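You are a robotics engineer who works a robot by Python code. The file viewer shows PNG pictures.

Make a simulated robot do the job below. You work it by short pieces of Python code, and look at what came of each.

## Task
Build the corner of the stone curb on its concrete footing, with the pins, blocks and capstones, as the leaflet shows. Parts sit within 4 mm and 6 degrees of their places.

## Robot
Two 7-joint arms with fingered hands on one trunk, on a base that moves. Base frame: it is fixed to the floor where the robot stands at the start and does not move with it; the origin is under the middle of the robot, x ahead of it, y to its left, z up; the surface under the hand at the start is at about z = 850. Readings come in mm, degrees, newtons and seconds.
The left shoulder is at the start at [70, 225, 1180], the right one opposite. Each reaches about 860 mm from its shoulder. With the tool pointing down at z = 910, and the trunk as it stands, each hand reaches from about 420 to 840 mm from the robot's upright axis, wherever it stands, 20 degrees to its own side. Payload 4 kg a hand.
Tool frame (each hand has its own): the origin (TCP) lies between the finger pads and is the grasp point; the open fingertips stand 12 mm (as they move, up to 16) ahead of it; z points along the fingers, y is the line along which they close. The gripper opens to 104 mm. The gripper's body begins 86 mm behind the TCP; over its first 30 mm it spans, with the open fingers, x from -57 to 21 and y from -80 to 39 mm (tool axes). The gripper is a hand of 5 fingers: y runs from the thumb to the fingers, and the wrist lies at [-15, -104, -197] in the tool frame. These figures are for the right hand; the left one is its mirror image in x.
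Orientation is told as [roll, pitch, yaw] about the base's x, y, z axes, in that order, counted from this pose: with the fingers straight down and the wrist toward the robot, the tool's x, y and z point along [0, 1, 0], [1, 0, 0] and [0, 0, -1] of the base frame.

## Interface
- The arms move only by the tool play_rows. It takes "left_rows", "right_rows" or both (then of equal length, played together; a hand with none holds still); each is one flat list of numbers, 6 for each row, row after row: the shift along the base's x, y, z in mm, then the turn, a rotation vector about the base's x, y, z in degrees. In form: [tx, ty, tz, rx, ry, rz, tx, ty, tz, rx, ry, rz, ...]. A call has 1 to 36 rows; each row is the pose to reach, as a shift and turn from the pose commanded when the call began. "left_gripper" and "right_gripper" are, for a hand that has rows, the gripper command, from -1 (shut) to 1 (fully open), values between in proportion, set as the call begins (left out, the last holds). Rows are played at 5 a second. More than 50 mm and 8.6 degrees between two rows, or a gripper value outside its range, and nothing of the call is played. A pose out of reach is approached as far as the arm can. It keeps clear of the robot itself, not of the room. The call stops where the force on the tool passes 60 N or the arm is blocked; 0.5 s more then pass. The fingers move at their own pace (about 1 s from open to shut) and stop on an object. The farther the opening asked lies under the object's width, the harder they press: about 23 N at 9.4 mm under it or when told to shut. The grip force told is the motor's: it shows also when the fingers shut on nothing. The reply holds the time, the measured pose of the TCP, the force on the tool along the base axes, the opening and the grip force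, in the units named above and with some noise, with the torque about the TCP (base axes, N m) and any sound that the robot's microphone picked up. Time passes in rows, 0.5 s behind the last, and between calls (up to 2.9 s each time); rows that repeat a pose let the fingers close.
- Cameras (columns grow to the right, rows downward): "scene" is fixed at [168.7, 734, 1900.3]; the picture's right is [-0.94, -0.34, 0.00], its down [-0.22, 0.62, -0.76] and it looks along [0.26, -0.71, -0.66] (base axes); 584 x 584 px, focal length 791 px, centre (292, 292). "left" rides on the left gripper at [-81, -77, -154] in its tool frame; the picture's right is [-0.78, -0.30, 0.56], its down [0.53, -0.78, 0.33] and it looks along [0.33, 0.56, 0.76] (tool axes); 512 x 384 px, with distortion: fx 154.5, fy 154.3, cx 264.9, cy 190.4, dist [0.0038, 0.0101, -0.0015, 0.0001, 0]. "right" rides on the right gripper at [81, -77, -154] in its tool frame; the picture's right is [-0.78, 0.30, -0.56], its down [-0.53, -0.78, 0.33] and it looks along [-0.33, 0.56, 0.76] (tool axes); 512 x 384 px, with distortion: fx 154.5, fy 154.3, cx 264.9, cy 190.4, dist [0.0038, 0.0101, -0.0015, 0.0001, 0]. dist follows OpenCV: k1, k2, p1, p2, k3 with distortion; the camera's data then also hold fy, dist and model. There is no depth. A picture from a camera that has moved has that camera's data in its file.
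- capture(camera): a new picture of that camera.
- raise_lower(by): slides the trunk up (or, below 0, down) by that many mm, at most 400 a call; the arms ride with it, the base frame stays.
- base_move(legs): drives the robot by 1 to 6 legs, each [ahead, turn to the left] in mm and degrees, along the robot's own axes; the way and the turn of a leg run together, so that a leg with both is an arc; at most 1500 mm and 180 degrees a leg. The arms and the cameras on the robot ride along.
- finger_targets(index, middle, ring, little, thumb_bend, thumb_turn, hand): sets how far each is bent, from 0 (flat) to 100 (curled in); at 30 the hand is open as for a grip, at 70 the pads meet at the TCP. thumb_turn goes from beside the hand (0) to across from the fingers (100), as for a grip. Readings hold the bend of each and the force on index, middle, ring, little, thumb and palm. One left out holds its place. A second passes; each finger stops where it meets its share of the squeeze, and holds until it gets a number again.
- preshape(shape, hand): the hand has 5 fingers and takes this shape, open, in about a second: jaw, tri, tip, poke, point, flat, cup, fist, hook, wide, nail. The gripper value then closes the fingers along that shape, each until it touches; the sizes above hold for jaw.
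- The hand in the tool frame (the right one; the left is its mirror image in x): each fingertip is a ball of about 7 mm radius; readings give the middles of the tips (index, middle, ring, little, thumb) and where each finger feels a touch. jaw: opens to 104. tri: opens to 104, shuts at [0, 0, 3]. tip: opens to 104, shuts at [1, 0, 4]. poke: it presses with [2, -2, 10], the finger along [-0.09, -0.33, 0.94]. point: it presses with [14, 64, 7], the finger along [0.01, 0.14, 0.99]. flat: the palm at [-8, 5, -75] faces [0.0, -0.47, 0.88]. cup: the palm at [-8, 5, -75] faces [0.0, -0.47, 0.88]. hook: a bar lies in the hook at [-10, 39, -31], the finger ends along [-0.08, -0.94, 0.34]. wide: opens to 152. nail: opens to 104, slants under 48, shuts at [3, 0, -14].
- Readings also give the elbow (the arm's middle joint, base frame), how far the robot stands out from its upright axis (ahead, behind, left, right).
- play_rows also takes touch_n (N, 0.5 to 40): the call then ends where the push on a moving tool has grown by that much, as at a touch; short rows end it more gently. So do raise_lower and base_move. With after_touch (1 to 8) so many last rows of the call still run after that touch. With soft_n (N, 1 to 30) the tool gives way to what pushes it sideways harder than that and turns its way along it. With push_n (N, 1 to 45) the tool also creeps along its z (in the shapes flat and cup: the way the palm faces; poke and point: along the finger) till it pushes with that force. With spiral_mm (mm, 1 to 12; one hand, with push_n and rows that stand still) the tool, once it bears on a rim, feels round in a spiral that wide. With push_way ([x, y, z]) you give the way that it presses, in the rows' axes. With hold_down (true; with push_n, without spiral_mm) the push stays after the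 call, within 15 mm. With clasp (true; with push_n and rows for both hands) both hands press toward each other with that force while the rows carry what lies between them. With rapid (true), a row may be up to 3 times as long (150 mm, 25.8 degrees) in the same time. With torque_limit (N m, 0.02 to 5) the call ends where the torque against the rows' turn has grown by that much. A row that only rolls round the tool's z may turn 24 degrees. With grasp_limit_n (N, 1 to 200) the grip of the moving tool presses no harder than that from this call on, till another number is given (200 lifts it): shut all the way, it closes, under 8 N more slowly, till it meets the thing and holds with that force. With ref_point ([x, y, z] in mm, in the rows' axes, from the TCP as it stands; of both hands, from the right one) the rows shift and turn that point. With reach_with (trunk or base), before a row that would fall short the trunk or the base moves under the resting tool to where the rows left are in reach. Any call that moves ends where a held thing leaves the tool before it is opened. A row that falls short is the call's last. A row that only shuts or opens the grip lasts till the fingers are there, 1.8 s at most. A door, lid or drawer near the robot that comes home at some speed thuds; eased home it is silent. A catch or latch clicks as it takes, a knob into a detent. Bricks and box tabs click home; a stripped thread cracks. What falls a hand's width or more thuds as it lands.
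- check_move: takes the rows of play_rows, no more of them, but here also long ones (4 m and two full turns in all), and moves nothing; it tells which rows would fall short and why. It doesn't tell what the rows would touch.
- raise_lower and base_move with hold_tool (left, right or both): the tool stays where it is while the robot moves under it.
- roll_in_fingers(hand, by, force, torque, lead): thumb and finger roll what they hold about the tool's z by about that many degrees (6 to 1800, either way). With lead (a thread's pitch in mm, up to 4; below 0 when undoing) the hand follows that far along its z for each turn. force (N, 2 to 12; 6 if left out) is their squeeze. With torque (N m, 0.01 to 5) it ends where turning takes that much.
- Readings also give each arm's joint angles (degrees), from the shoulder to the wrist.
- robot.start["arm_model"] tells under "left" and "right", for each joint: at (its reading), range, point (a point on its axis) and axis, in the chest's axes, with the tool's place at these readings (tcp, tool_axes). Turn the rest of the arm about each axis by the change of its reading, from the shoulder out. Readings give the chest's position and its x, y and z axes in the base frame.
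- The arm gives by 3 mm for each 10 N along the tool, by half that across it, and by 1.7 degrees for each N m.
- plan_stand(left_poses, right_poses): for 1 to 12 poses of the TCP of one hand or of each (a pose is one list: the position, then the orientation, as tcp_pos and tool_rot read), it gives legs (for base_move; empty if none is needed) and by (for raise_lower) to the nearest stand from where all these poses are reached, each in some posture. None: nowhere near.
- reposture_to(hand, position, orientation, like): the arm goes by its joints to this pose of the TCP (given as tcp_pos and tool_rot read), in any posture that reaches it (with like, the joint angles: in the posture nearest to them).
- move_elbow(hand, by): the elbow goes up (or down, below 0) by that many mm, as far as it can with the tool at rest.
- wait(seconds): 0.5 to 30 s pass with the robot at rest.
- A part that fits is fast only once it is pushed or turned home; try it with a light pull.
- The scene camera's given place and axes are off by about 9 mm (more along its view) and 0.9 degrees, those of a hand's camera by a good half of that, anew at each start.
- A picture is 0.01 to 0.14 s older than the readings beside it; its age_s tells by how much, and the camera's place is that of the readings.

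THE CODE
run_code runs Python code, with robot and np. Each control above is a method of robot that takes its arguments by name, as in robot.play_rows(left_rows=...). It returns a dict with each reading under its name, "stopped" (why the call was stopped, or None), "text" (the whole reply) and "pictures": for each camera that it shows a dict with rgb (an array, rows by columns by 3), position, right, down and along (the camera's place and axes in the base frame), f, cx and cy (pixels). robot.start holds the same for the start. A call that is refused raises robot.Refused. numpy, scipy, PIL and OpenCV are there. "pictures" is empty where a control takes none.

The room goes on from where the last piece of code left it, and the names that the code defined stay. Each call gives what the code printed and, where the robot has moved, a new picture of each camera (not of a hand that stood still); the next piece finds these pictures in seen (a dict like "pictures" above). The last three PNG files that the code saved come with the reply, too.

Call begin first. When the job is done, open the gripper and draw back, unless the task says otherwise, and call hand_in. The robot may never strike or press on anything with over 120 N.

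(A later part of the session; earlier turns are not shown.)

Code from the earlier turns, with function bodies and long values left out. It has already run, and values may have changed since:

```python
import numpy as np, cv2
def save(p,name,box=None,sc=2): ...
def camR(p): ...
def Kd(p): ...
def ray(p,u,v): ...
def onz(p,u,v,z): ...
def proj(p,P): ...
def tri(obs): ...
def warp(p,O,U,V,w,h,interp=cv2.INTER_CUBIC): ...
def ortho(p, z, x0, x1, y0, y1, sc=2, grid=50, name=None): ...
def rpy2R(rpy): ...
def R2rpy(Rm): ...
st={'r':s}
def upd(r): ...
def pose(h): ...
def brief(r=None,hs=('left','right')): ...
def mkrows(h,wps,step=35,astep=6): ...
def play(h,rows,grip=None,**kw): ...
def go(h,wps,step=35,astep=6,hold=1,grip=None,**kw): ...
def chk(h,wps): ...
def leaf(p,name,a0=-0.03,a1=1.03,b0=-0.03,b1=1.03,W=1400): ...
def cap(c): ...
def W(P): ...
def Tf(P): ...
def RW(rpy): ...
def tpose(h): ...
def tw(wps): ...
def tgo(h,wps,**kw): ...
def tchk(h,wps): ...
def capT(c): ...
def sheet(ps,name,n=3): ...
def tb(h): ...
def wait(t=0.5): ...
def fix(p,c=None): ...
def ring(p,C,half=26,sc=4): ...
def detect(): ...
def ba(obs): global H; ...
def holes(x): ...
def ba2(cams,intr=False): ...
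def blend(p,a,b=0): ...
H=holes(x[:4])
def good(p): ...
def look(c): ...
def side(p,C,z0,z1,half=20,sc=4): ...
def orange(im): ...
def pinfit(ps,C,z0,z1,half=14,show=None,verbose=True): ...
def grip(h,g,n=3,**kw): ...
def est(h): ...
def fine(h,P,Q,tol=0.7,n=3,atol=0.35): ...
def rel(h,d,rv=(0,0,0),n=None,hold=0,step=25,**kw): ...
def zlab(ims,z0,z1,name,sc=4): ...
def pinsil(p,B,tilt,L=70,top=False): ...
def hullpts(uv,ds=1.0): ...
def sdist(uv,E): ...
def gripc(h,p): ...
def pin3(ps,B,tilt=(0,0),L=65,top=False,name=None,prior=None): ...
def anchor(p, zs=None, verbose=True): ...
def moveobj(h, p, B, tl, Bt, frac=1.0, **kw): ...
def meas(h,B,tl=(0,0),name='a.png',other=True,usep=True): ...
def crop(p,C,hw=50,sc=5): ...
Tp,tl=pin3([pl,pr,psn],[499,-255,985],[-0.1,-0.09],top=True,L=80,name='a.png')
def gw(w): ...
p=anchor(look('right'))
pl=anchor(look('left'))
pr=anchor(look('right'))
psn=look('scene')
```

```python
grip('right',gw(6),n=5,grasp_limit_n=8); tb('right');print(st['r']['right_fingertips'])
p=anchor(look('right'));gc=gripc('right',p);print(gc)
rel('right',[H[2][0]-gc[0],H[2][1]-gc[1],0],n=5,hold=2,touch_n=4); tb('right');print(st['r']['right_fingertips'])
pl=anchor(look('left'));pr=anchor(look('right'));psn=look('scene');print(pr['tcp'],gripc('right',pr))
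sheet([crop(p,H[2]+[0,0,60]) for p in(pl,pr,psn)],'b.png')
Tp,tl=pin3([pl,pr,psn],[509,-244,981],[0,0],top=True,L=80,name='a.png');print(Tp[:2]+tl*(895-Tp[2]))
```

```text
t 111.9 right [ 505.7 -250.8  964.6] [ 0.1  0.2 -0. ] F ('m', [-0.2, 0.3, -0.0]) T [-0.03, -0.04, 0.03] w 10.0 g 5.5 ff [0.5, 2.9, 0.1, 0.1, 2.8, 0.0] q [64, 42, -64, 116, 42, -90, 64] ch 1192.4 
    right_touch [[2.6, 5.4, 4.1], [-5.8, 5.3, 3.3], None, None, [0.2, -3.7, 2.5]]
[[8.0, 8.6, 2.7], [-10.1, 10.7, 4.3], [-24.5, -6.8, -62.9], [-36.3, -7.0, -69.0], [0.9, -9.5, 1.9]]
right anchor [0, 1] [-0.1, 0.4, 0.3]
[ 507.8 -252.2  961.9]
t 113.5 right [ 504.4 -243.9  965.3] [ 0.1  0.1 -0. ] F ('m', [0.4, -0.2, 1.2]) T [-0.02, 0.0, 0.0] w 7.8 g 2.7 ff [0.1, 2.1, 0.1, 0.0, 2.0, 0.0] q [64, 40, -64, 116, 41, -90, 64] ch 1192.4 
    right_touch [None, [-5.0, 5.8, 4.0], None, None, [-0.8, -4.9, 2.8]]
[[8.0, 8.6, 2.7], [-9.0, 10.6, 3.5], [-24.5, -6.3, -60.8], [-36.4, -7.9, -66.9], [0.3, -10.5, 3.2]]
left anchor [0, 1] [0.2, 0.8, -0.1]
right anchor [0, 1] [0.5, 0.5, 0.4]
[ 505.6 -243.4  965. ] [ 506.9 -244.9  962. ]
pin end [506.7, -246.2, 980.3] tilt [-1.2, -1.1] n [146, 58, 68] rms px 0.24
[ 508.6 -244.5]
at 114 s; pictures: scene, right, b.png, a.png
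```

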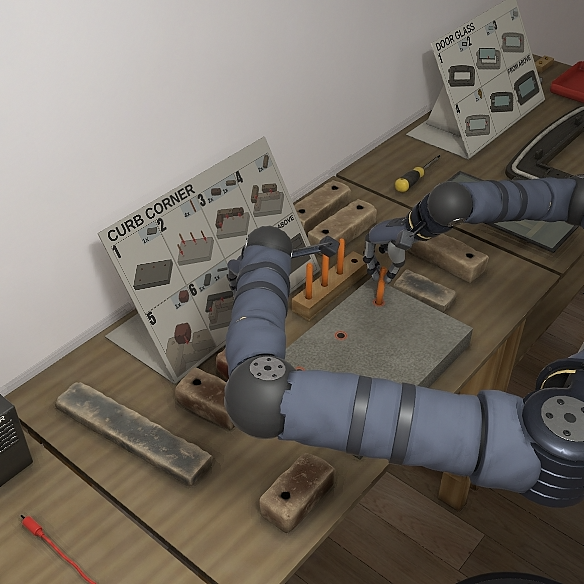

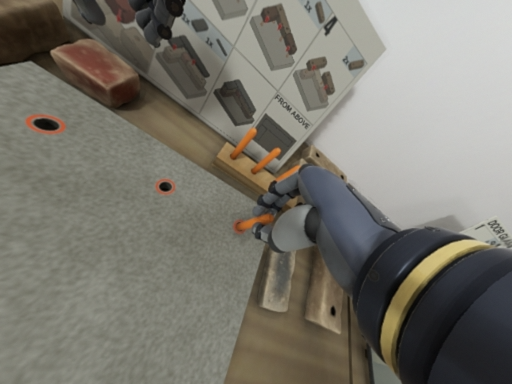

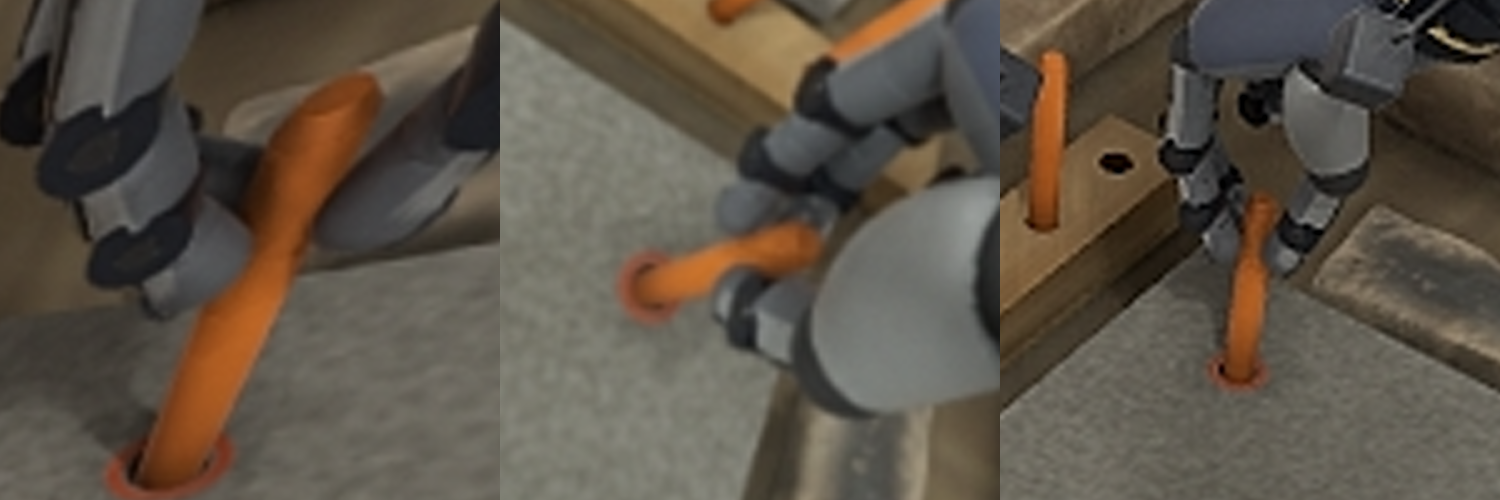

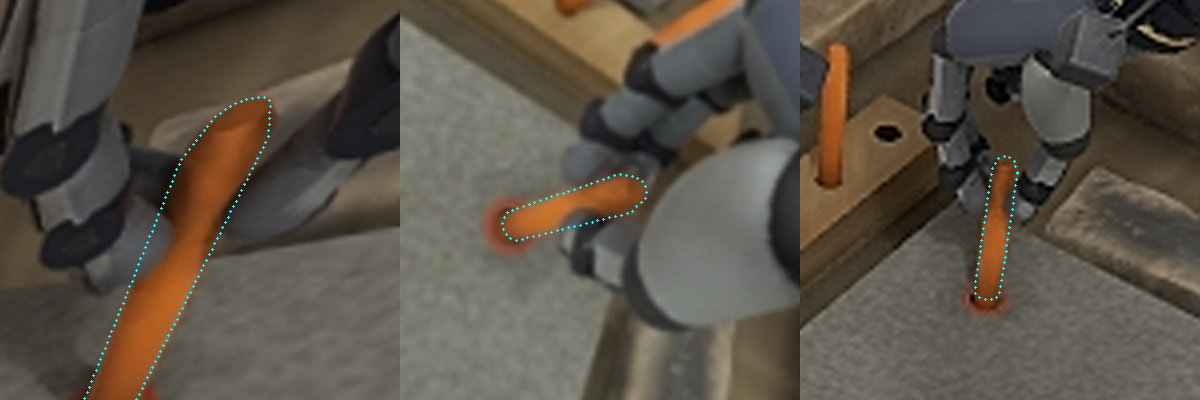

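```python
rel('right',[1.5,1.3,0],hold=1); tb('right')
rel('right',[0,0,-8],n=5,hold=2,touch_n=3); tb('right')
pl=anchor(look('left'));pr=anchor(look('right'));psn=look('scene');print(pr['tcp'],gripc('right',pr))
Tp,tl=pin3([pl,pr,psn],[509,-244,979],[0,0],top=True,L=75,name='a.png');print(Tp[:2]+tl*(895-Tp[2]))
```

```text
t 114.0 right [ 506.8 -242.6  965.4] [ 0.2  0.2 -0. ] F [-0.1  0.3  1.2] T [-0.04, 0.02, 0.01] w 7.4 g 3.1 ff [0.1, 2.2, 0.0, 0.0, 2.1, 0.0] q [64, 40, -64, 116, 41, -90, 64] ch 1192.4 
    right_touch [None, [-6.5, 6.9, 3.9], None, None, [-1.3, -5.3, 2.7]]
t 115.9 right [ 508.1 -242.   957.5] [0.1 0.1 0.1] F ('m', [0.2, -0.1, 2.4]) T [-0.04, -0.04, 0.01] w 7.9 g 4.5 ff [1.4, 2.0, 0.1, 0.1, 3.0, 0.0] q [63, 40, -65, 115, 40, -89, 64] ch 1192.4 
    right_touch [[4.0, 6.4, 3.3], [-5.1, 5.3, 3.6], None, None, [-0.5, -3.3, 1.8]]
left anchor [0, 1] [0.3, 0.8, -0.1]
right anchor [0, 1] [0.2, 0.9, 0.0]
[ 508.8 -241.3  958.1] [ 510.3 -242.7  955. ]
pin end [511.1, -240.8, 980.7] tilt [1.0, 2.2] n [126, 58, 64] rms px 0.25
[ 509.7 -244.1]
at 116 s; pictures: scene, right, a.png
```

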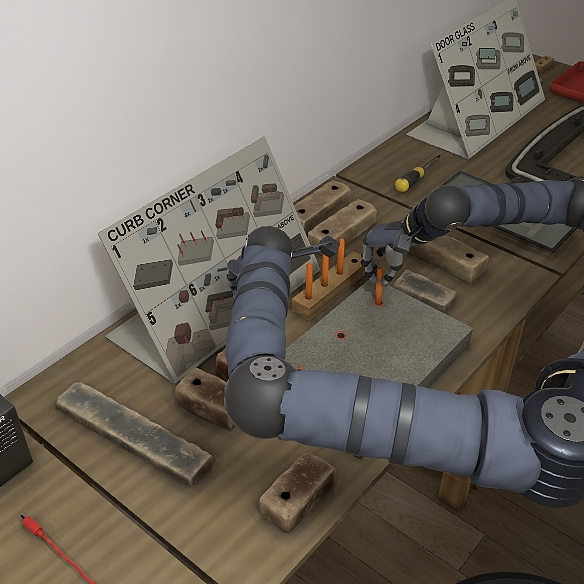

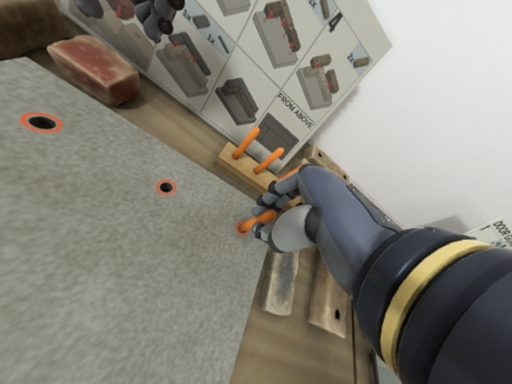

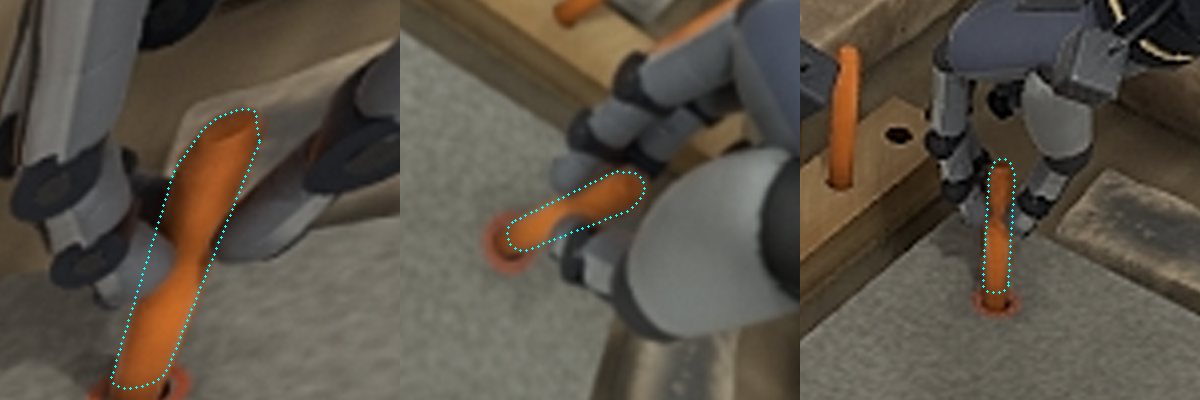

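```python
rel('right',[-1.3,-2.4,0.5],hold=1); tb('right')
grip('right',gw(16),n=3); grip('right',gw(36),n=3)
rel('right',[0,0,50],n=5); tb('right')
pl=anchor(look('left'));pr=anchor(look('right'));psn=look('scene')
Tp,tl=pin3([pl,pr,psn],[509,-244,980],[0,0],top=True,L=75,name='a.png');print(Tp[:2]+tl*(895-Tp[2]))
```

```text
t 116.8 right [ 506.6 -242.7  958.5] [ 0.1  0.2 -0. ] F [0.2 0.2 1.6] T [0.01, -0.02, -0.01] w 6.5 g 2.8 ff [0.9, 1.9, 0.0, 0.0, 1.4, 0.0] q [63, 40, -65, 116, 40, -89, 64] ch 1192.3 
    right_touch [[4.4, 6.0, 3.1], [-5.7, 5.4, 3.9], None, None, [-1.6, -4.1, 2.8]]
t 121.3 right [ 505.4 -244.4 1006.9] [-0.   0.2 -0. ] F [ 0.5 -0.2 -0.1] T [-0.01, 0.02, 0.0] w 34.5 g 0.1 ff [0.0, 0.0, 0.0, 0.0, 0.0, 0.1] q [68, 40, -61, 116, 46, -95, 62] ch 1192.3 
left anchor [0, 1] [0.2, 0.8, -0.1]
right anchor [0, 1] [0.2, -0.4, 0.2]
pin end [508.4, -243.6, 981.2] tilt [-0.4, 0.6] n [158, 51, 65] rms px 0.13
[ 509.  -244.5]
at 121 s; pictures: scene, right, a.png
```

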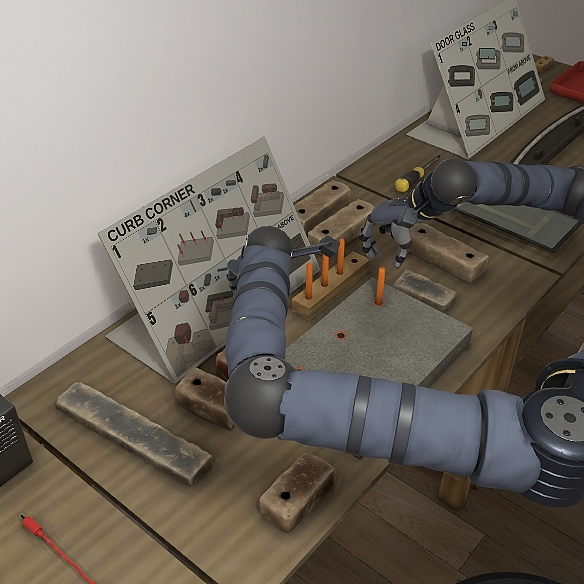

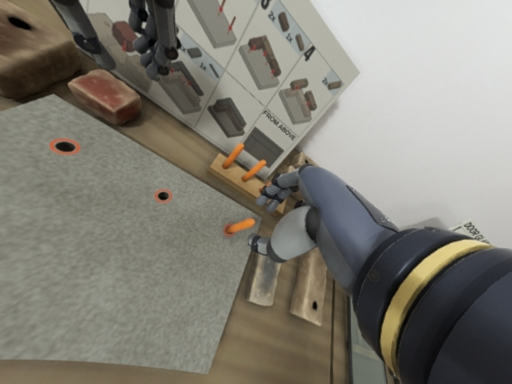

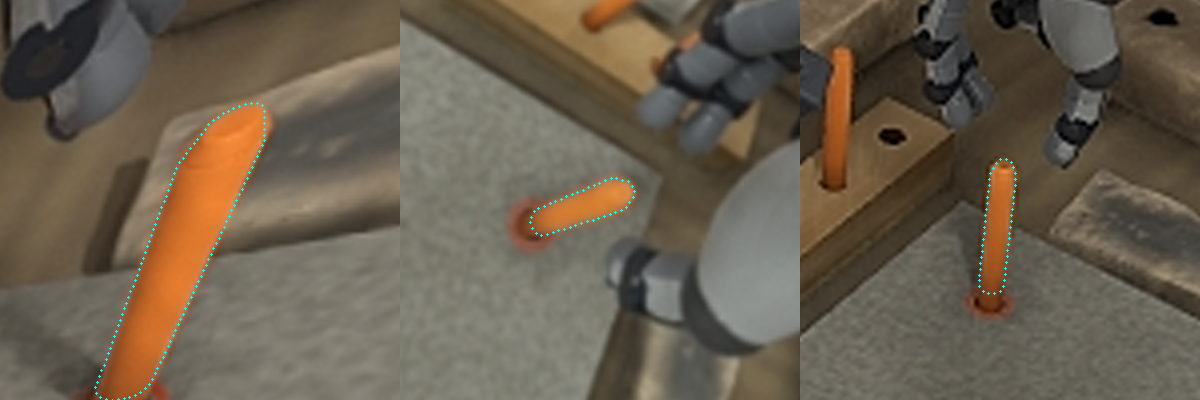

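```python
tgo('left',[([602,100,990],[0,0,-35])])
def pickpin(h,C,yaw=0,w=5):
    P=np.array([C[0]-0.5,C[1],0])
    tgo(h,[(P+[0,0,1005],[0,0,yaw])],grip=gw(34))
    t=est(h)[0]; rel(h,P+[0,0,975]-t,n=3,touch_n=4)
    t=est(h)[0]; rel(h,P+[0,0,948]-t,n=3,touch_n=4,hold=1)
    fine(h,P+[0,0,948],[0,0,yaw],tol=1.0,n=2,atol=0.6)
    grip(h,gw(w),n=6,grasp_limit_n=8); tb(h); print(st['r'][h+'_fingertips'])
    rel(h,[0,0,40],step=8); tb(h)
    rel(h,[0,0,45],step=15); tb(h)
pickpin('right',[629.3,-279.0])
```

```text
fine right 2 err [-0.7, -1.2, 1.1] [-0.0, 0.1, -0.1]
t 130.6 right [ 629.  -278.5  946.1] [ 0.  -0.1  0.1] F ('m', [-0.2, -0.0, -0.1]) T [0.02, 0.01, -0.02] w 10.7 g 5.5 ff [0.5, 2.3, 0.1, 0.1, 2.7, 0.0] q [67, 34, -64, 87, 43, -76, 47] ch 1192.1 
    right_touch [[2.3, 4.3, 2.4], [-6.4, 5.1, 2.8], None, None, [-1.4, -5.6, 1.9]]
[[7.5, 8.1, 2.7], [-8.7, 9.5, 3.1], [-24.6, -6.2, -63.7], [-37.2, -6.4, -71.0], [0.0, -11.2, 2.0]]
t 132.1 right [ 629.  -279.1  989.7] [ 0.1 -0.1  0.1] F [ 0.2  0.7 -1. ] T [-0.02, -0.02, 0.02] w 10.6 g 4.9 ff [0.5, 2.3, 0.0, 0.0, 2.7, 0.0] q [70, 34, -62, 88, 46, -80, 46] ch 1192.1 
    right_touch [[2.8, 4.4, 3.4], [-6.1, 4.8, 3.3], None, None, [-1.2, -5.1, 2.8]]
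t 133.2 right [ 629.1 -277.  1032.6] [ 0.  -0.1  0.1] F [ 0.5 -0.  -1.4] T [-0.0, 0.04, -0.02] w 10.6 g 5.5 ff [0.5, 2.3, 0.0, 0.0, 2.7, 0.0] q [75, 33, -60, 87, 48, -84, 44] ch 1192.1 
    right_touch [[3.7, 4.2, 2.8], [-5.5, 4.7, 3.2], None, None, [-1.2, -4.5, 2.5]]
at 133 s; pictures: scene, right, left
```

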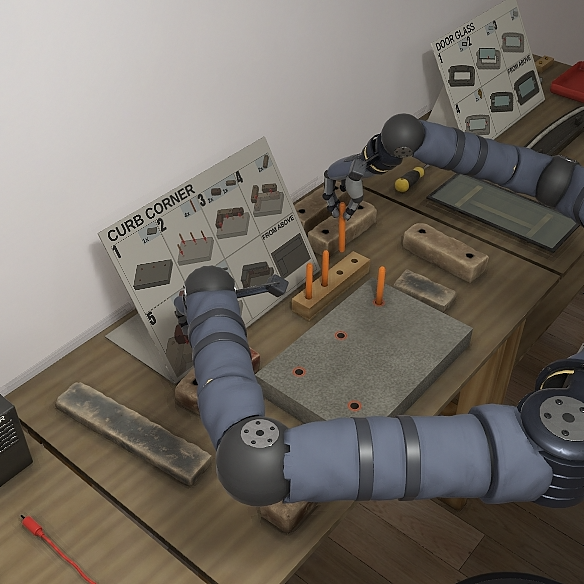

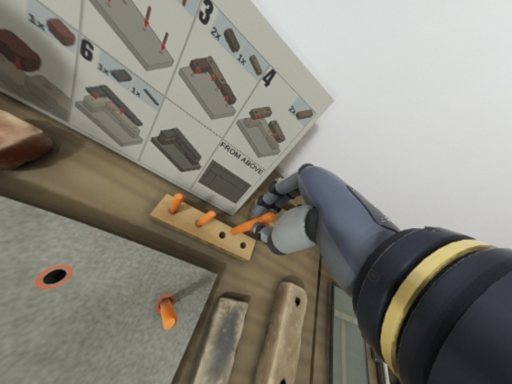

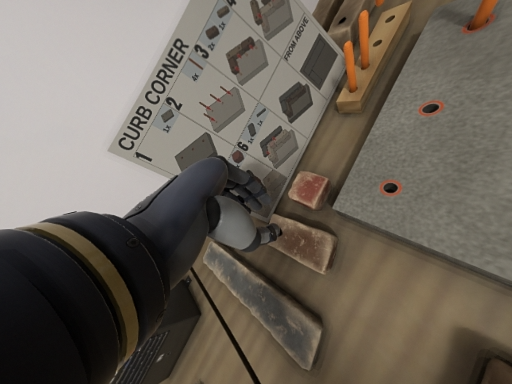

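```python
tgo('left',[([612,45,990],[0,0,-58])])
tgo('right',[([629,-278,1085],None),([508,-124,1085],None),([508,-124,1000],[0,0,0])],step=25); tb('right')
pr,B,tl=meas('right',H[1]+[0,0,15])
```

```text
t 138.1 right [ 507.1 -122.8  999.4] [0.  0.3 0. ] F [-0.1  0.6 -0.2] T [0.04, -0.02, 0.0] w 11.0 g 5.7 ff [0.7, 2.4, 0.0, 0.1, 2.8, 0.0] q [73, 21, -72, 107, 41, -97, 74] ch 1203.9 
    right_touch [[3.5, 4.0, 2.0], [-5.8, 4.9, 3.3], None, None, [-1.2, -4.9, 2.1]]
right anchor [0, 3] [0.1, -0.7, 0.1]
left anchor [0] [0.2, -0.4, 0.1]
pin end [504.7, -123.8, 909.2] tilt [2.1, -0.8] n [47, 60, 81] rms px 0.23
axis at grip [ 507.9 -125.1] fingers [ 507.2 -125.5  995.9] len [ 2.7  0.2 89.8]
at 138 s; pictures: scene, right, left, a.png
```

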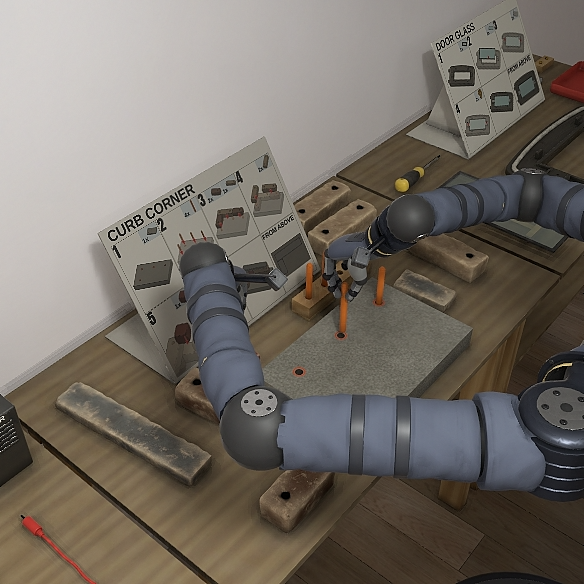

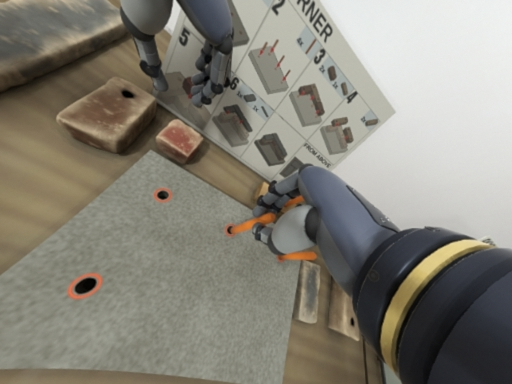

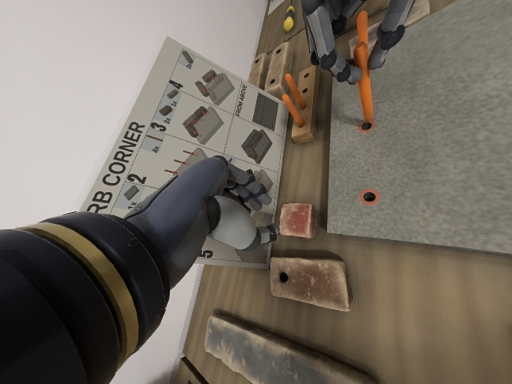

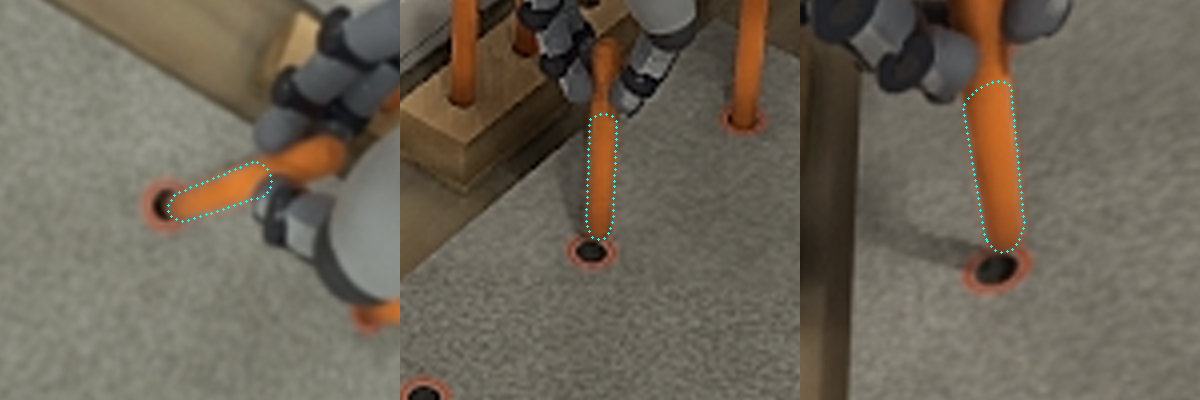

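```python
def insert(h,k,ph,B,tl):
    moveobj(h,ph,B,tl,H[k]+[0,0,6],frac=0.9,n=2)
    for i in range(3):
        ph,B,tl=meas(h,H[k]+[0,0,6]); d=H[k]-B
        if np.abs(d[:2]).max()<1.6: break
        rel(h,[d[0]*0.8,d[1]*0.8,0],hold=1)
    else: print('not centred');return False
    rows=[np.r_[W([d[0]*.7,d[1]*.7,-z]),0,0,0] for z in np.linspace(3,B[2]-869.5,11)]
    r=play(h,rows+rows[-1:]*2,touch_n=3); tb(h)
    return True
def meastop(h,k,name='a.png',other=True):
    o='left' if h=='right' else 'right'
    ps=[anchor(look(h),verbose=False),look('scene')]+([anchor(look(o),verbose=False)] if other else [])
    Tp,tl=pin3(ps,H[k]+[0,0,86],[0,0],top=True,L=75,name=name);print('foot',Tp[:2]+tl*(895-Tp[2]),'hole',H[k])
    return Tp,tl
if insert('right',1,pr,B,tl): Tp,tl=meastop('right',1)
```

```text
right anchor [0, 3] [-0.8, 0.9, -0.1]
left anchor [0] [0.2, -0.4, 0.1]
pin end [509.5, -124.5, 901.4] tilt [0.1, -0.3] n [47, 59, 74] rms px 0.24
axis at grip [ 509.6 -124.9] fingers [ 508.9 -125.7  988.6] len [-0.5  0.7 90.1]
t 141.7 right [ 509.2 -124.8  962.4] [-0.8 -1.5 -0. ] F ('m', [-0.2, -0.1, 0.7]) T [-0.01, -0.04, -0.05] w 10.5 g 5.9 ff [1.3, 2.8, 0.1, 0.0, 2.8, 0.1] q [70, 21, -75, 107, 35, -94, 75] ch 1203.9 
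    right_touch [[2.7, 4.6, 2.9], [-6.0, 4.8, 2.7], None, None, [-1.3, -5.2, 2.2]]
pin end [509.2, -125.2, 980.5] tilt [-0.1, 0.2] n [61, 64, 74] rms px 0.24
foot [ 509.4 -125.5] hole [ 508.7 -124.4  895.1]
at 142 s; pictures: scene, right, a.png
```

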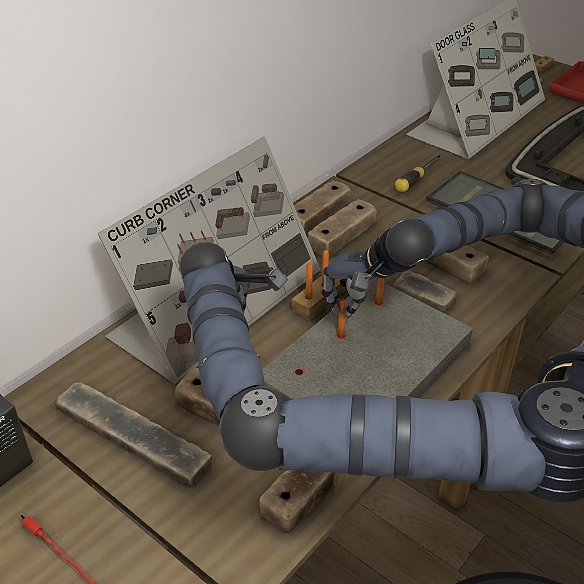

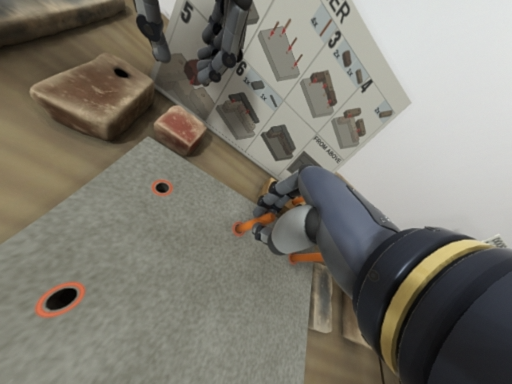

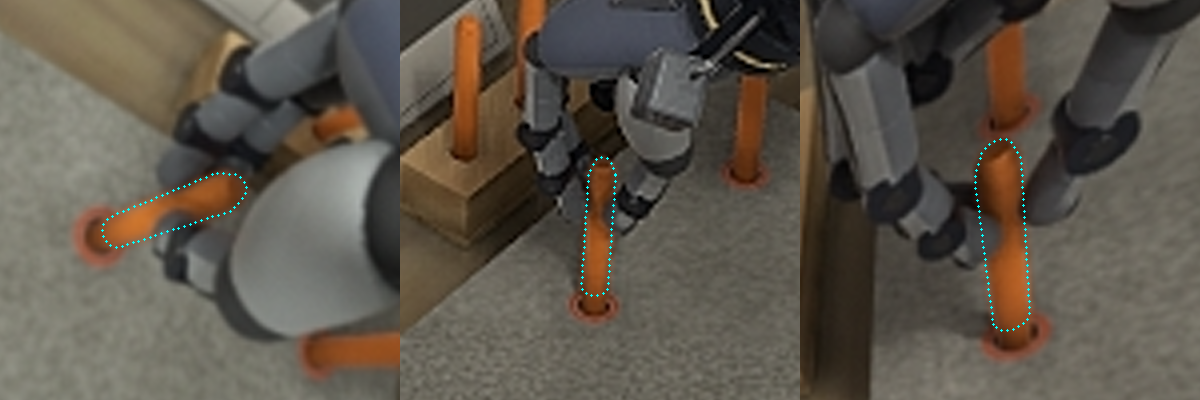

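```python
def release(h):
    grip(h,gw(16),n=3); grip(h,gw(34),n=3); rel(h,[0,0,55],n=5)
release('right'); Tp,tl=meastop('right',1,name='b.png')
tgo('left',[([612,175,990],[0,0,-58])])
tgo('right',[([560,-170,1030],[0,0,0])])
pickpin('right',[629.2,-228.9])
tgo('right',[([629,-228,1085],None),([508.5,-4,1085],[0,0,15]),([508.5,-4,1000],[0,0,15])],step=25); tb('right')
pr,B,tl=meas('right',H[0]+[0,0,15])
```

```text
pin end [509.1, -124.7, 980.9] tilt [-0.1, 0.4] n [51, 67, 93] rms px 0.02
foot [ 509.2 -125.2] hole [ 508.7 -124.4  895.1]
fine right 1 err [-1.0, 0.1, -0.4] [-0.1, -0.2, -0.1]
t 155.2 right [ 629.2 -229.6  948.4] [0.  0.2 0.1] F ('m', [0.0, 0.1, 0.2]) T [-0.04, -0.0, -0.02] w 7.2 g 3.6 ff [0.8, 1.6, 0.0, 0.0, 2.1, 0.0] q [69, 28, -69, 85, 42, -75, 53] ch 1204.8 
    right_touch [[4.1, 6.8, 3.0], [-5.3, 5.9, 2.7], None, None, [-0.8, -3.1, 2.7]]
[[8.2, 9.7, 4.0], [-8.3, 9.6, 3.8], [-24.5, -5.8, -61.9], [-37.3, -7.0, -67.0], [0.3, -9.5, 2.9]]
t 156.7 right [ 629.7 -228.   989.9] [0.  0.2 0.1] F [ 0.1  0.5 -0.3] T [-0.05, 0.01, 0.02] w 7.1 g 4.0 ff [1.1, 1.5, 0.0, 0.1, 2.2, 0.0] q [74, 28, -68, 86, 46, -79, 52] ch 1202.5 
    right_touch [[3.8, 5.6, 2.6], [-5.1, 6.2, 3.2], None, None, [-0.3, -3.5, 2.5]]
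t 157.8 right [ 628.1 -229.1 1035.2] [-0.   0.1  0.1] F [-0.6 -1.2  0.5] T [-0.01, 0.03, -0.02] w 6.8 g 3.0 ff [1.1, 1.8, 0.1, 0.1, 2.3, 0.0] q [78, 28, -66, 86, 48, -84, 50] ch 1202.5 
    right_touch [[4.5, 5.8, 3.6], [-4.9, 5.1, 3.1], None, None, [-0.2, -2.7, 2.9]]
t 161.7 right [509.8  -3.  998.4] [ 0.  -0.2 15. ] F [-0.1 -0.5  0. ] T [-0.01, 0.07, 0.01] w 6.6 g 3.1 ff [1.3, 1.6, 0.0, 0.1, 2.4, 0.0] q [77, 6, -76, 92, 43, -88, 65] ch 1200.8 
    right_touch [[3.8, 5.8, 3.1], [-5.7, 6.3, 2.9], None, None, [0.0, -3.2, 3.8]]
right anchor [3] [-0.6, 0.2, 0.0]
pin end [510.2, -2.9, 908.2] tilt [1.4, 0.6] n [46, 59, 76] rms px 0.22
axis at grip [512.3  -1.9] fingers [511.6  -2.7 995.7] len [-0.4 -0.3 90.5]
at 162 s; pictures: scene, right, left, b.png, a.png
```

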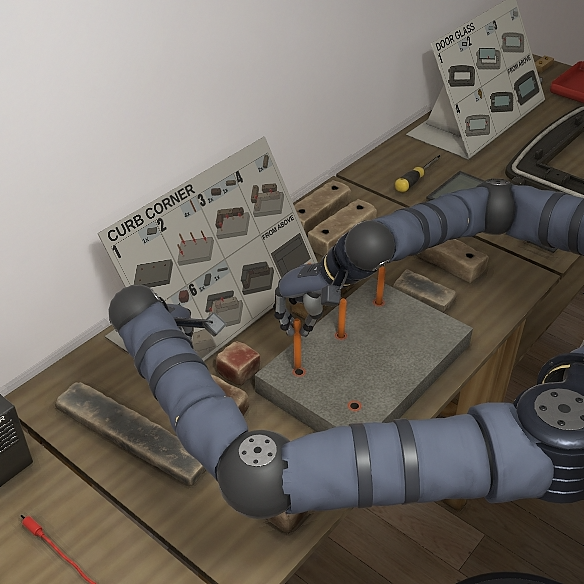

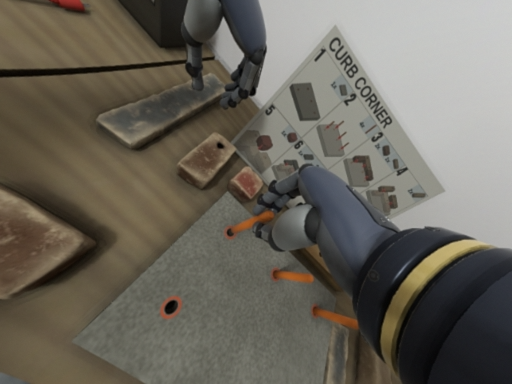

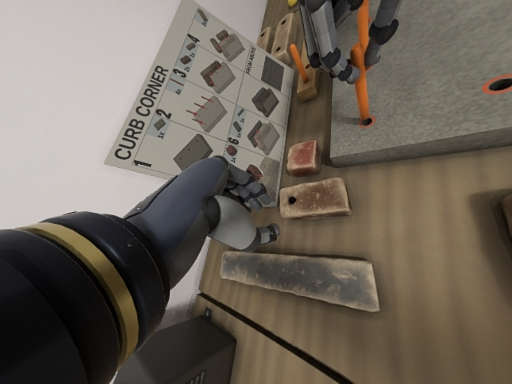

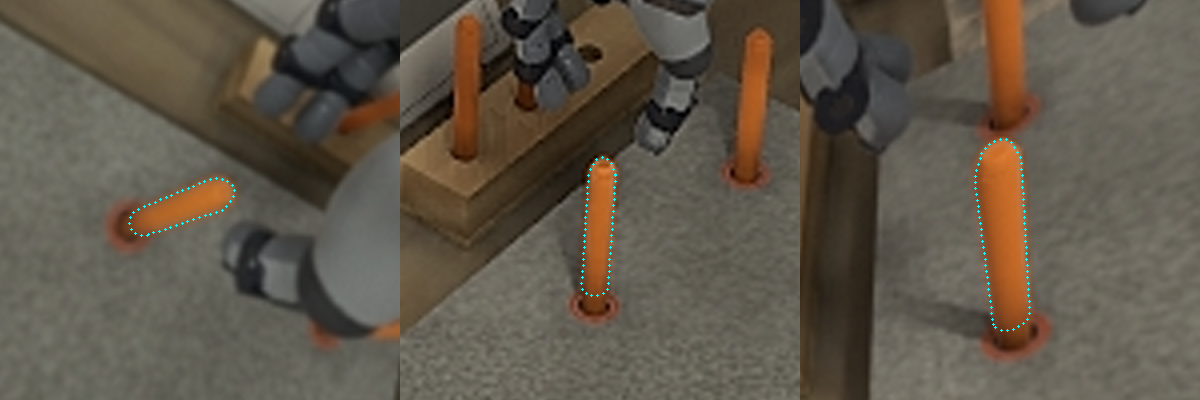

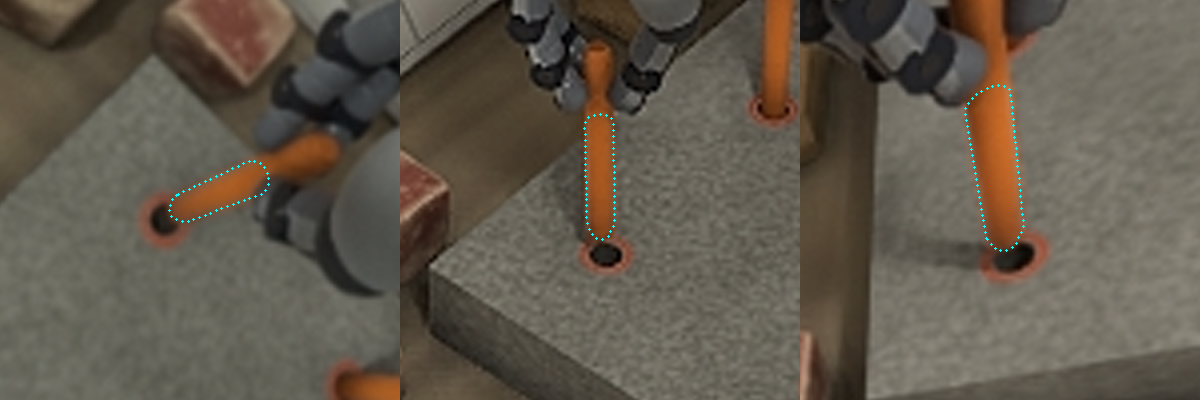

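```python
if insert('right',0,pr,B,tl): Tp,tl=meastop('right',0)
```

```text
right anchor [3] [-1.1, 0.1, 0.0]
pin end [507.9, -4.4, 885.3] tilt [0.2, 0.5] n [27, 49, 56] rms px 0.23
axis at grip [508.2  -3.4] fingers [507.4  -4.2 988.4] len [ -2.4  -0.3 106. ]
t 165.5 right [508.4  -5.  976.1] [ 0.2 -1.5 15. ] F ('m', [0.1, -0.1, -0.7]) T [0.01, -0.03, 0.0] w 6.6 g 3.0 ff [1.2, 1.8, 0.1, 0.0, 2.5, 0.0] q [74, 7, -78, 94, 39, -86, 67] ch 1200.7 
    right_touch [[3.9, 5.9, 2.5], [-4.8, 5.6, 3.3], None, None, [-0.4, -2.9, 3.0]]
pin end [509.3, -3.6, 994.8] tilt [-0.2, 0.4] n [61, 68, 79] rms px 0.23
foot [509.7  -4.3] hole [508.3  -4.4 895.1]
at 166 s; pictures: scene, right, a.png
```

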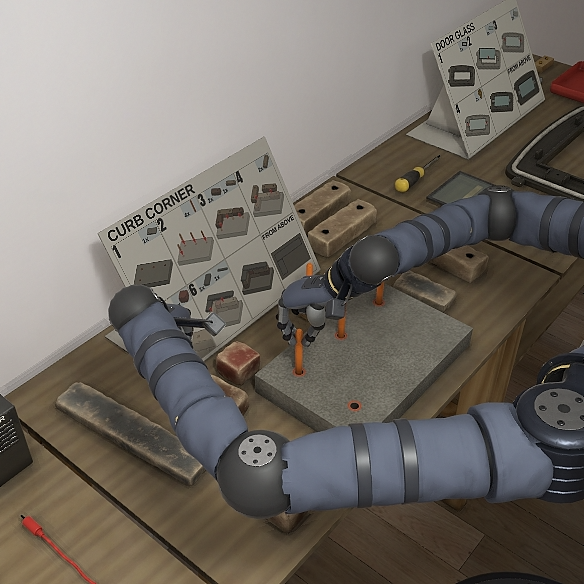

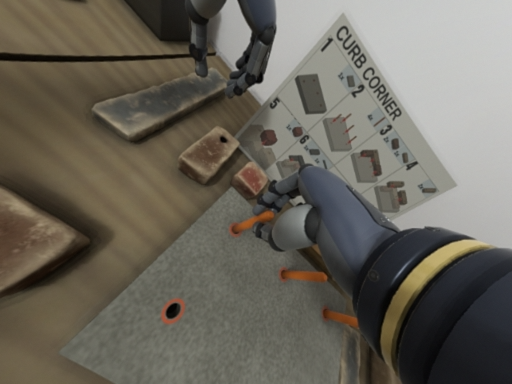

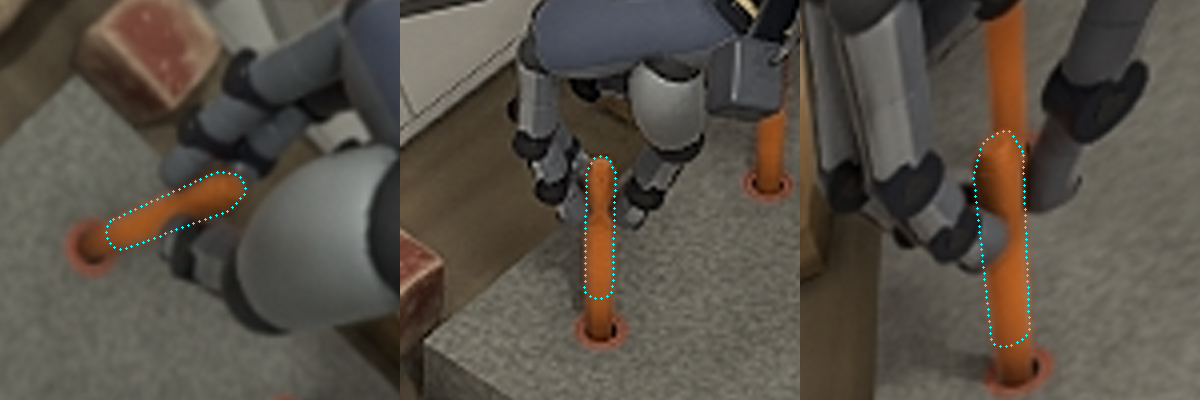

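```python
rel('right',[-0.7,-0.4,-15],n=6,hold=2,touch_n=3); tb('right'); Tp,tl=meastop('right',0)
if Tp[2]<982.5 and np.abs(np.degrees(tl)).max()<1.8:
    release('right'); Tp,tl=meastop('right',0,name='b.png')
    tchk('right',[([500,-100,1050],[0,0,15]),([388,-4.7,1000],[0,0,40]),([388,-4.7,960],[0,0,40])])
```

```text
t 167.3 right [505.6  -5.5 962.9] [ 0.2 -1.5 15. ] F ('m', [0.2, -0.3, -0.1]) T [0.02, 0.04, -0.01] w 6.6 g 2.7 ff [1.2, 1.7, 0.0, 0.0, 2.5, 0.0] q [73, 7, -79, 94, 38, -85, 68] ch 1200.7 
    right_touch [[3.7, 5.7, 2.7], [-5.1, 6.5, 3.0], None, None, [0.0, -3.4, 2.9]]
pin end [508.0, -4.1, 981.1] tilt [0.2, 0.1] n [62, 68, 78] rms px 0.24
foot [507.7  -4.3] hole [508.3  -4.4 895.1]
pin end [507.6, -4.6, 981.6] tilt [-0.0, -0.3] n [52, 68, 97] rms px 0.19
foot [507.6  -4.2] hole [508.3  -4.4 895.1]
every row is in reach
right fingertips at the last pose, as now bent (base frame): [[384.0, -121.0, 957.0], [390.0, -138.0, 957.0], [366.0, -164.0, 1016.0], [369.0, -175.0, 1023.0], [341.0, -147.0, 958.0]]
at 172 s; pictures: scene, right, a.png, b.png
```

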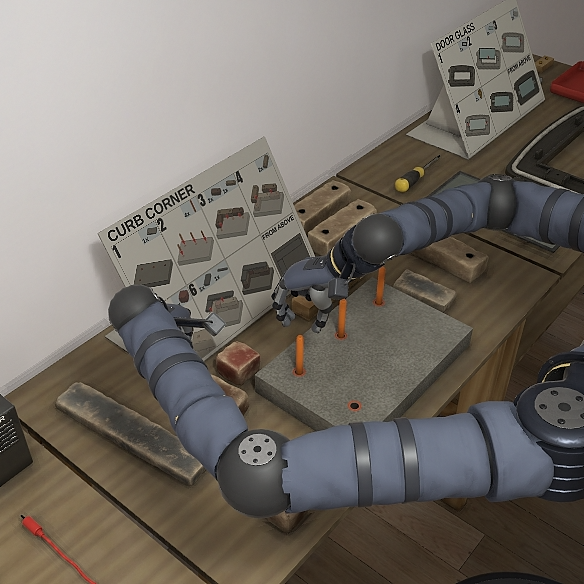

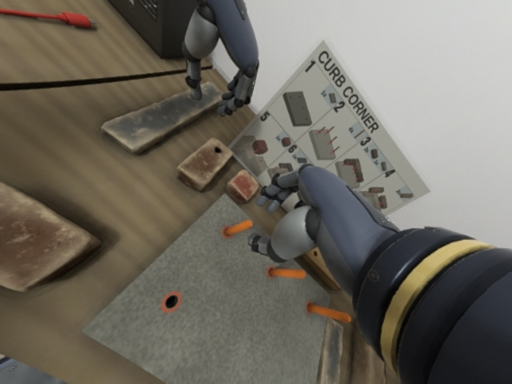

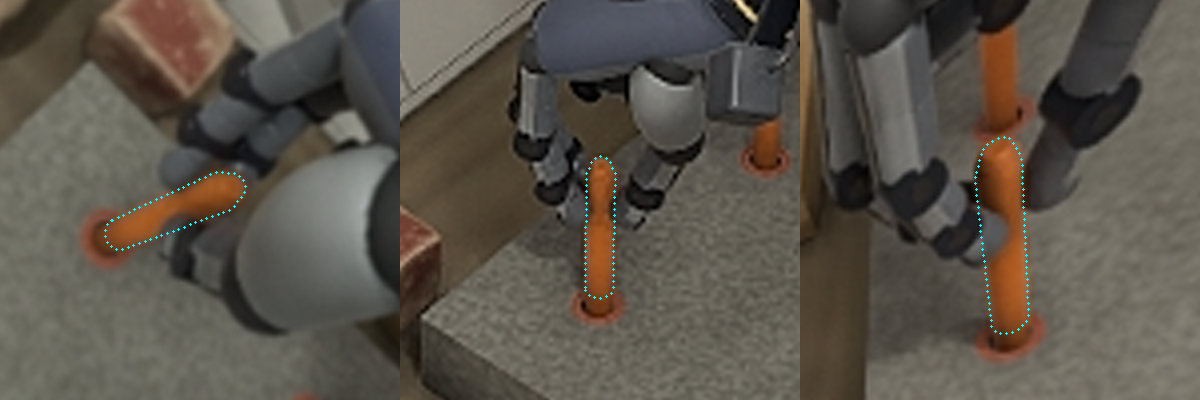

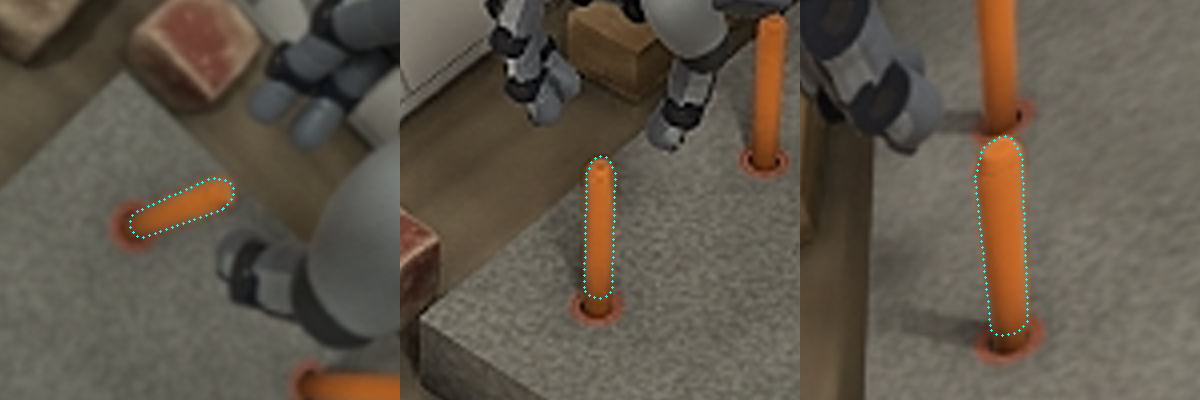

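```python
tgo('right',[([520,-40,1040],[0,0,10]),([600,-150,1030],[0,0,0])])
tgo('left',[([500,175,1000],[0,0,-65])]); tb('left')
pickpin('right',[629.0,-178.8])
tgo('right',[([629,-178,1085],None),([388.5,-70,1085],[0,0,25]),([388.5,-5,1060],[0,0,35]),([388.5,-5,1002],[0,0,35])],step=25); tb('right')
pr,B,tl=meas('right',H[3]+[0,0,16])
```

```text
t 175.0 left [ 499.6  177.9 1000. ] [  0.1   0.  -64.8] F [ 0.5 -1.2  0. ] T [-0.02, 0.02, -0.02] w 25.9 g 0.0 ff [0.0, 0.0, 0.0, 0.1, 0.0, 0.0] q [82, 67, -80, 96, 110, -63, -40] ch 1201.0 
fine right 2 err [0.3, 0.7, -0.6] [-0.3, -0.1, 0.3]
t 182.4 right [ 627.8 -180.6  948.4] [ 0.3  0.1 -0.3] F ('m', [-0.1, 0.2, 0.0]) T [-0.02, -0.01, 0.01] w 7.2 g 5.1 ff [1.6, 1.6, 0.0, 0.0, 2.0, 0.0] q [72, 22, -72, 82, 41, -77, 58] ch 1200.5 
    right_touch [[4.6, 6.0, 3.5], [-3.6, 4.9, 3.9], None, None, [-0.6, -3.9, 4.0]]
[[9.6, 10.8, 4.5], [-8.7, 9.5, 3.8], [-25.0, -6.0, -62.2], [-35.9, -6.6, -67.6], [0.2, -11.3, 2.6]]
t 183.9 right [ 629.3 -182.8  987. ] [ 0.3  0.1 -0.3] F [-1.  -0.2 -0.3] T [0.03, 0.0, -0.05] w 7.0 g 5.4 ff [1.9, 1.9, 0.1, 0.1, 2.4, 0.1] q [75, 22, -71, 83, 44, -80, 56] ch 1203.0 
    right_touch [[5.7, 5.5, 2.3], [-4.4, 5.8, 2.3], None, None, [0.0, -3.9, 2.3]]
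t 185.0 right [ 628.3 -181.7 1033.4] [ 0.3  0.1 -0.3] F [0.8 0.4 0.1] T [0.01, -0.02, -0.03] w 6.2 g 3.7 ff [1.8, 1.5, 0.0, 0.1, 2.7, 0.0] q [79, 22, -68, 83, 47, -84, 55] ch 1203.0 
    right_touch [[5.2, 6.1, 4.2], [-3.9, 4.8, 2.9], None, None, [0.6, -4.5, 3.2]]
t 189.5 right [ 386.9   -3.3 1001.6] [-0.4 -0.1 35.4] F [-1.3 -0.2  1.4] T [-0.02, 0.02, 0.01] w 6.9 g 4.0 ff [1.6, 1.2, 0.0, 0.0, 2.3, 0.1] q [78, 11, -80, 116, 48, -87, 64] ch 1203.3 
    right_touch [[5.2, 6.2, 2.5], [-3.9, 4.7, 3.0], None, None, [0.4, -3.0, 3.2]]
pin end [386.1, -0.2, 909.6] tilt [1.5, -0.6] n [45, 62, 70] rms px 0.24
axis at grip [388.4  -1.2] fingers [388.2  -1.7 998.4] len [ 1.2 -3.1 91.8]
at 190 s; pictures: scene, right, left, a.png
```

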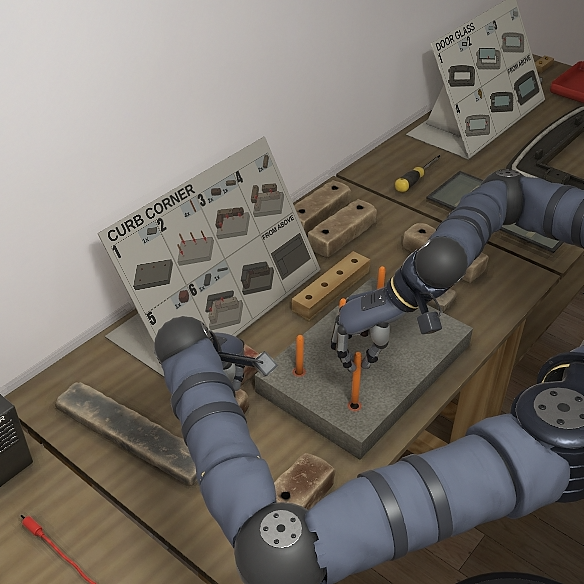

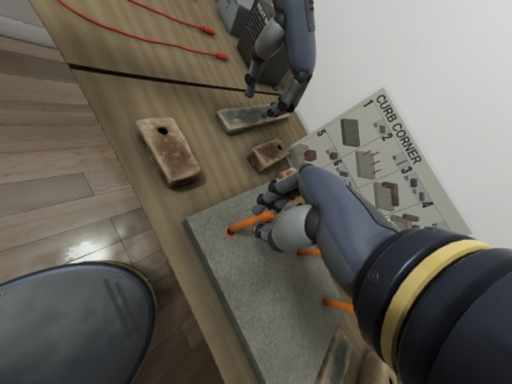

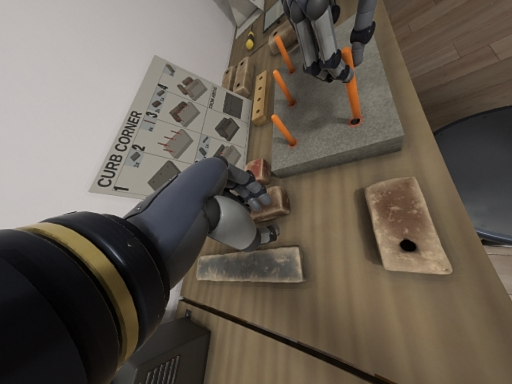

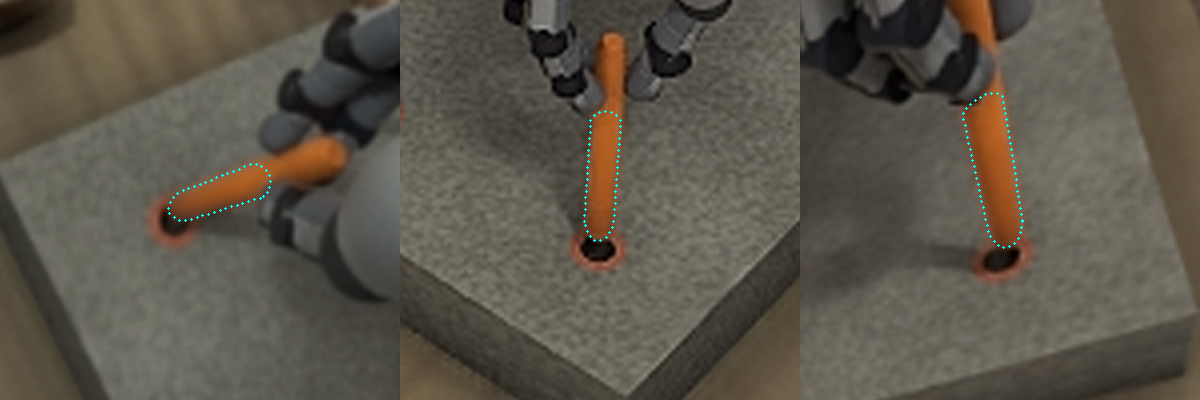

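```python
h='right';k=3
moveobj(h,pr,B,tl,H[k]+[0,0,13],frac=0.9,n=2)
for i in range(3):
    ph,B,tl=meas(h,H[k]+[0,0,13]); d=H[k]-B
    if np.abs(d[:2]).max()<1.5: break
    rel(h,[d[0]*0.8,d[1]*0.8,0],hold=1)
dz=ph['tcp'][2]-91.5-869.5
rows=[np.r_[W([d[0]*.7,d[1]*.7,-z]),0,0,0] for z in np.linspace(4,dz,12)]
play(h,rows+rows[-1:]*2,touch_n=3); tb(h)
Tp,tl=meastop(h,k)
if Tp[2]<982.5 and np.abs(np.degrees(tl)).max()<1.8:
    release('right'); Tp,tl=meastop('right',k,name='b.png')
```

```text
pin end [390.0, -4.6, 907.7] tilt [0.4, 0.2] n [45, 60, 71] rms px 0.26
axis at grip [390.7  -4.3] fingers [390.   -4.2 997.1] len [-1.  -1.3 92.5]
pin end [388.5, -4.9, 908.4] tilt [0.6, 0.2] n [46, 61, 71] rms px 0.28
axis at grip [389.4  -4.5] fingers [388.9  -4.6 997. ] len [-0.6 -1.3 91.6]
t 193.8 right [387.5  -9.  961.4] [-1.4 -0.6 35.1] F ('m', [-0.1, -0.0, 0.7]) T [0.0, -0.01, -0.03] w 6.9 g 3.8 ff [1.8, 1.4, 0.0, 0.0, 2.6, 0.0] q [74, 12, -85, 116, 42, -84, 66] ch 1203.5 
    right_touch [[5.7, 5.3, 2.9], [-3.5, 5.0, 2.7], None, None, [1.4, -3.7, 3.1]]
pin end [388.7, -6.4, 980.5] tilt [0.2, -0.1] n [61, 62, 65] rms px 0.25
foot [388.4  -6.2] hole [388.3  -4.7 895.1]
pin end [388.2, -4.5, 981.0] tilt [-0.0, 1.1] n [51, 67, 84] rms px 0.32
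foot [388.3  -6.1] hole [388.3  -4.7 895.1]
at 198 s; pictures: scene, right, a.png, b.png
```

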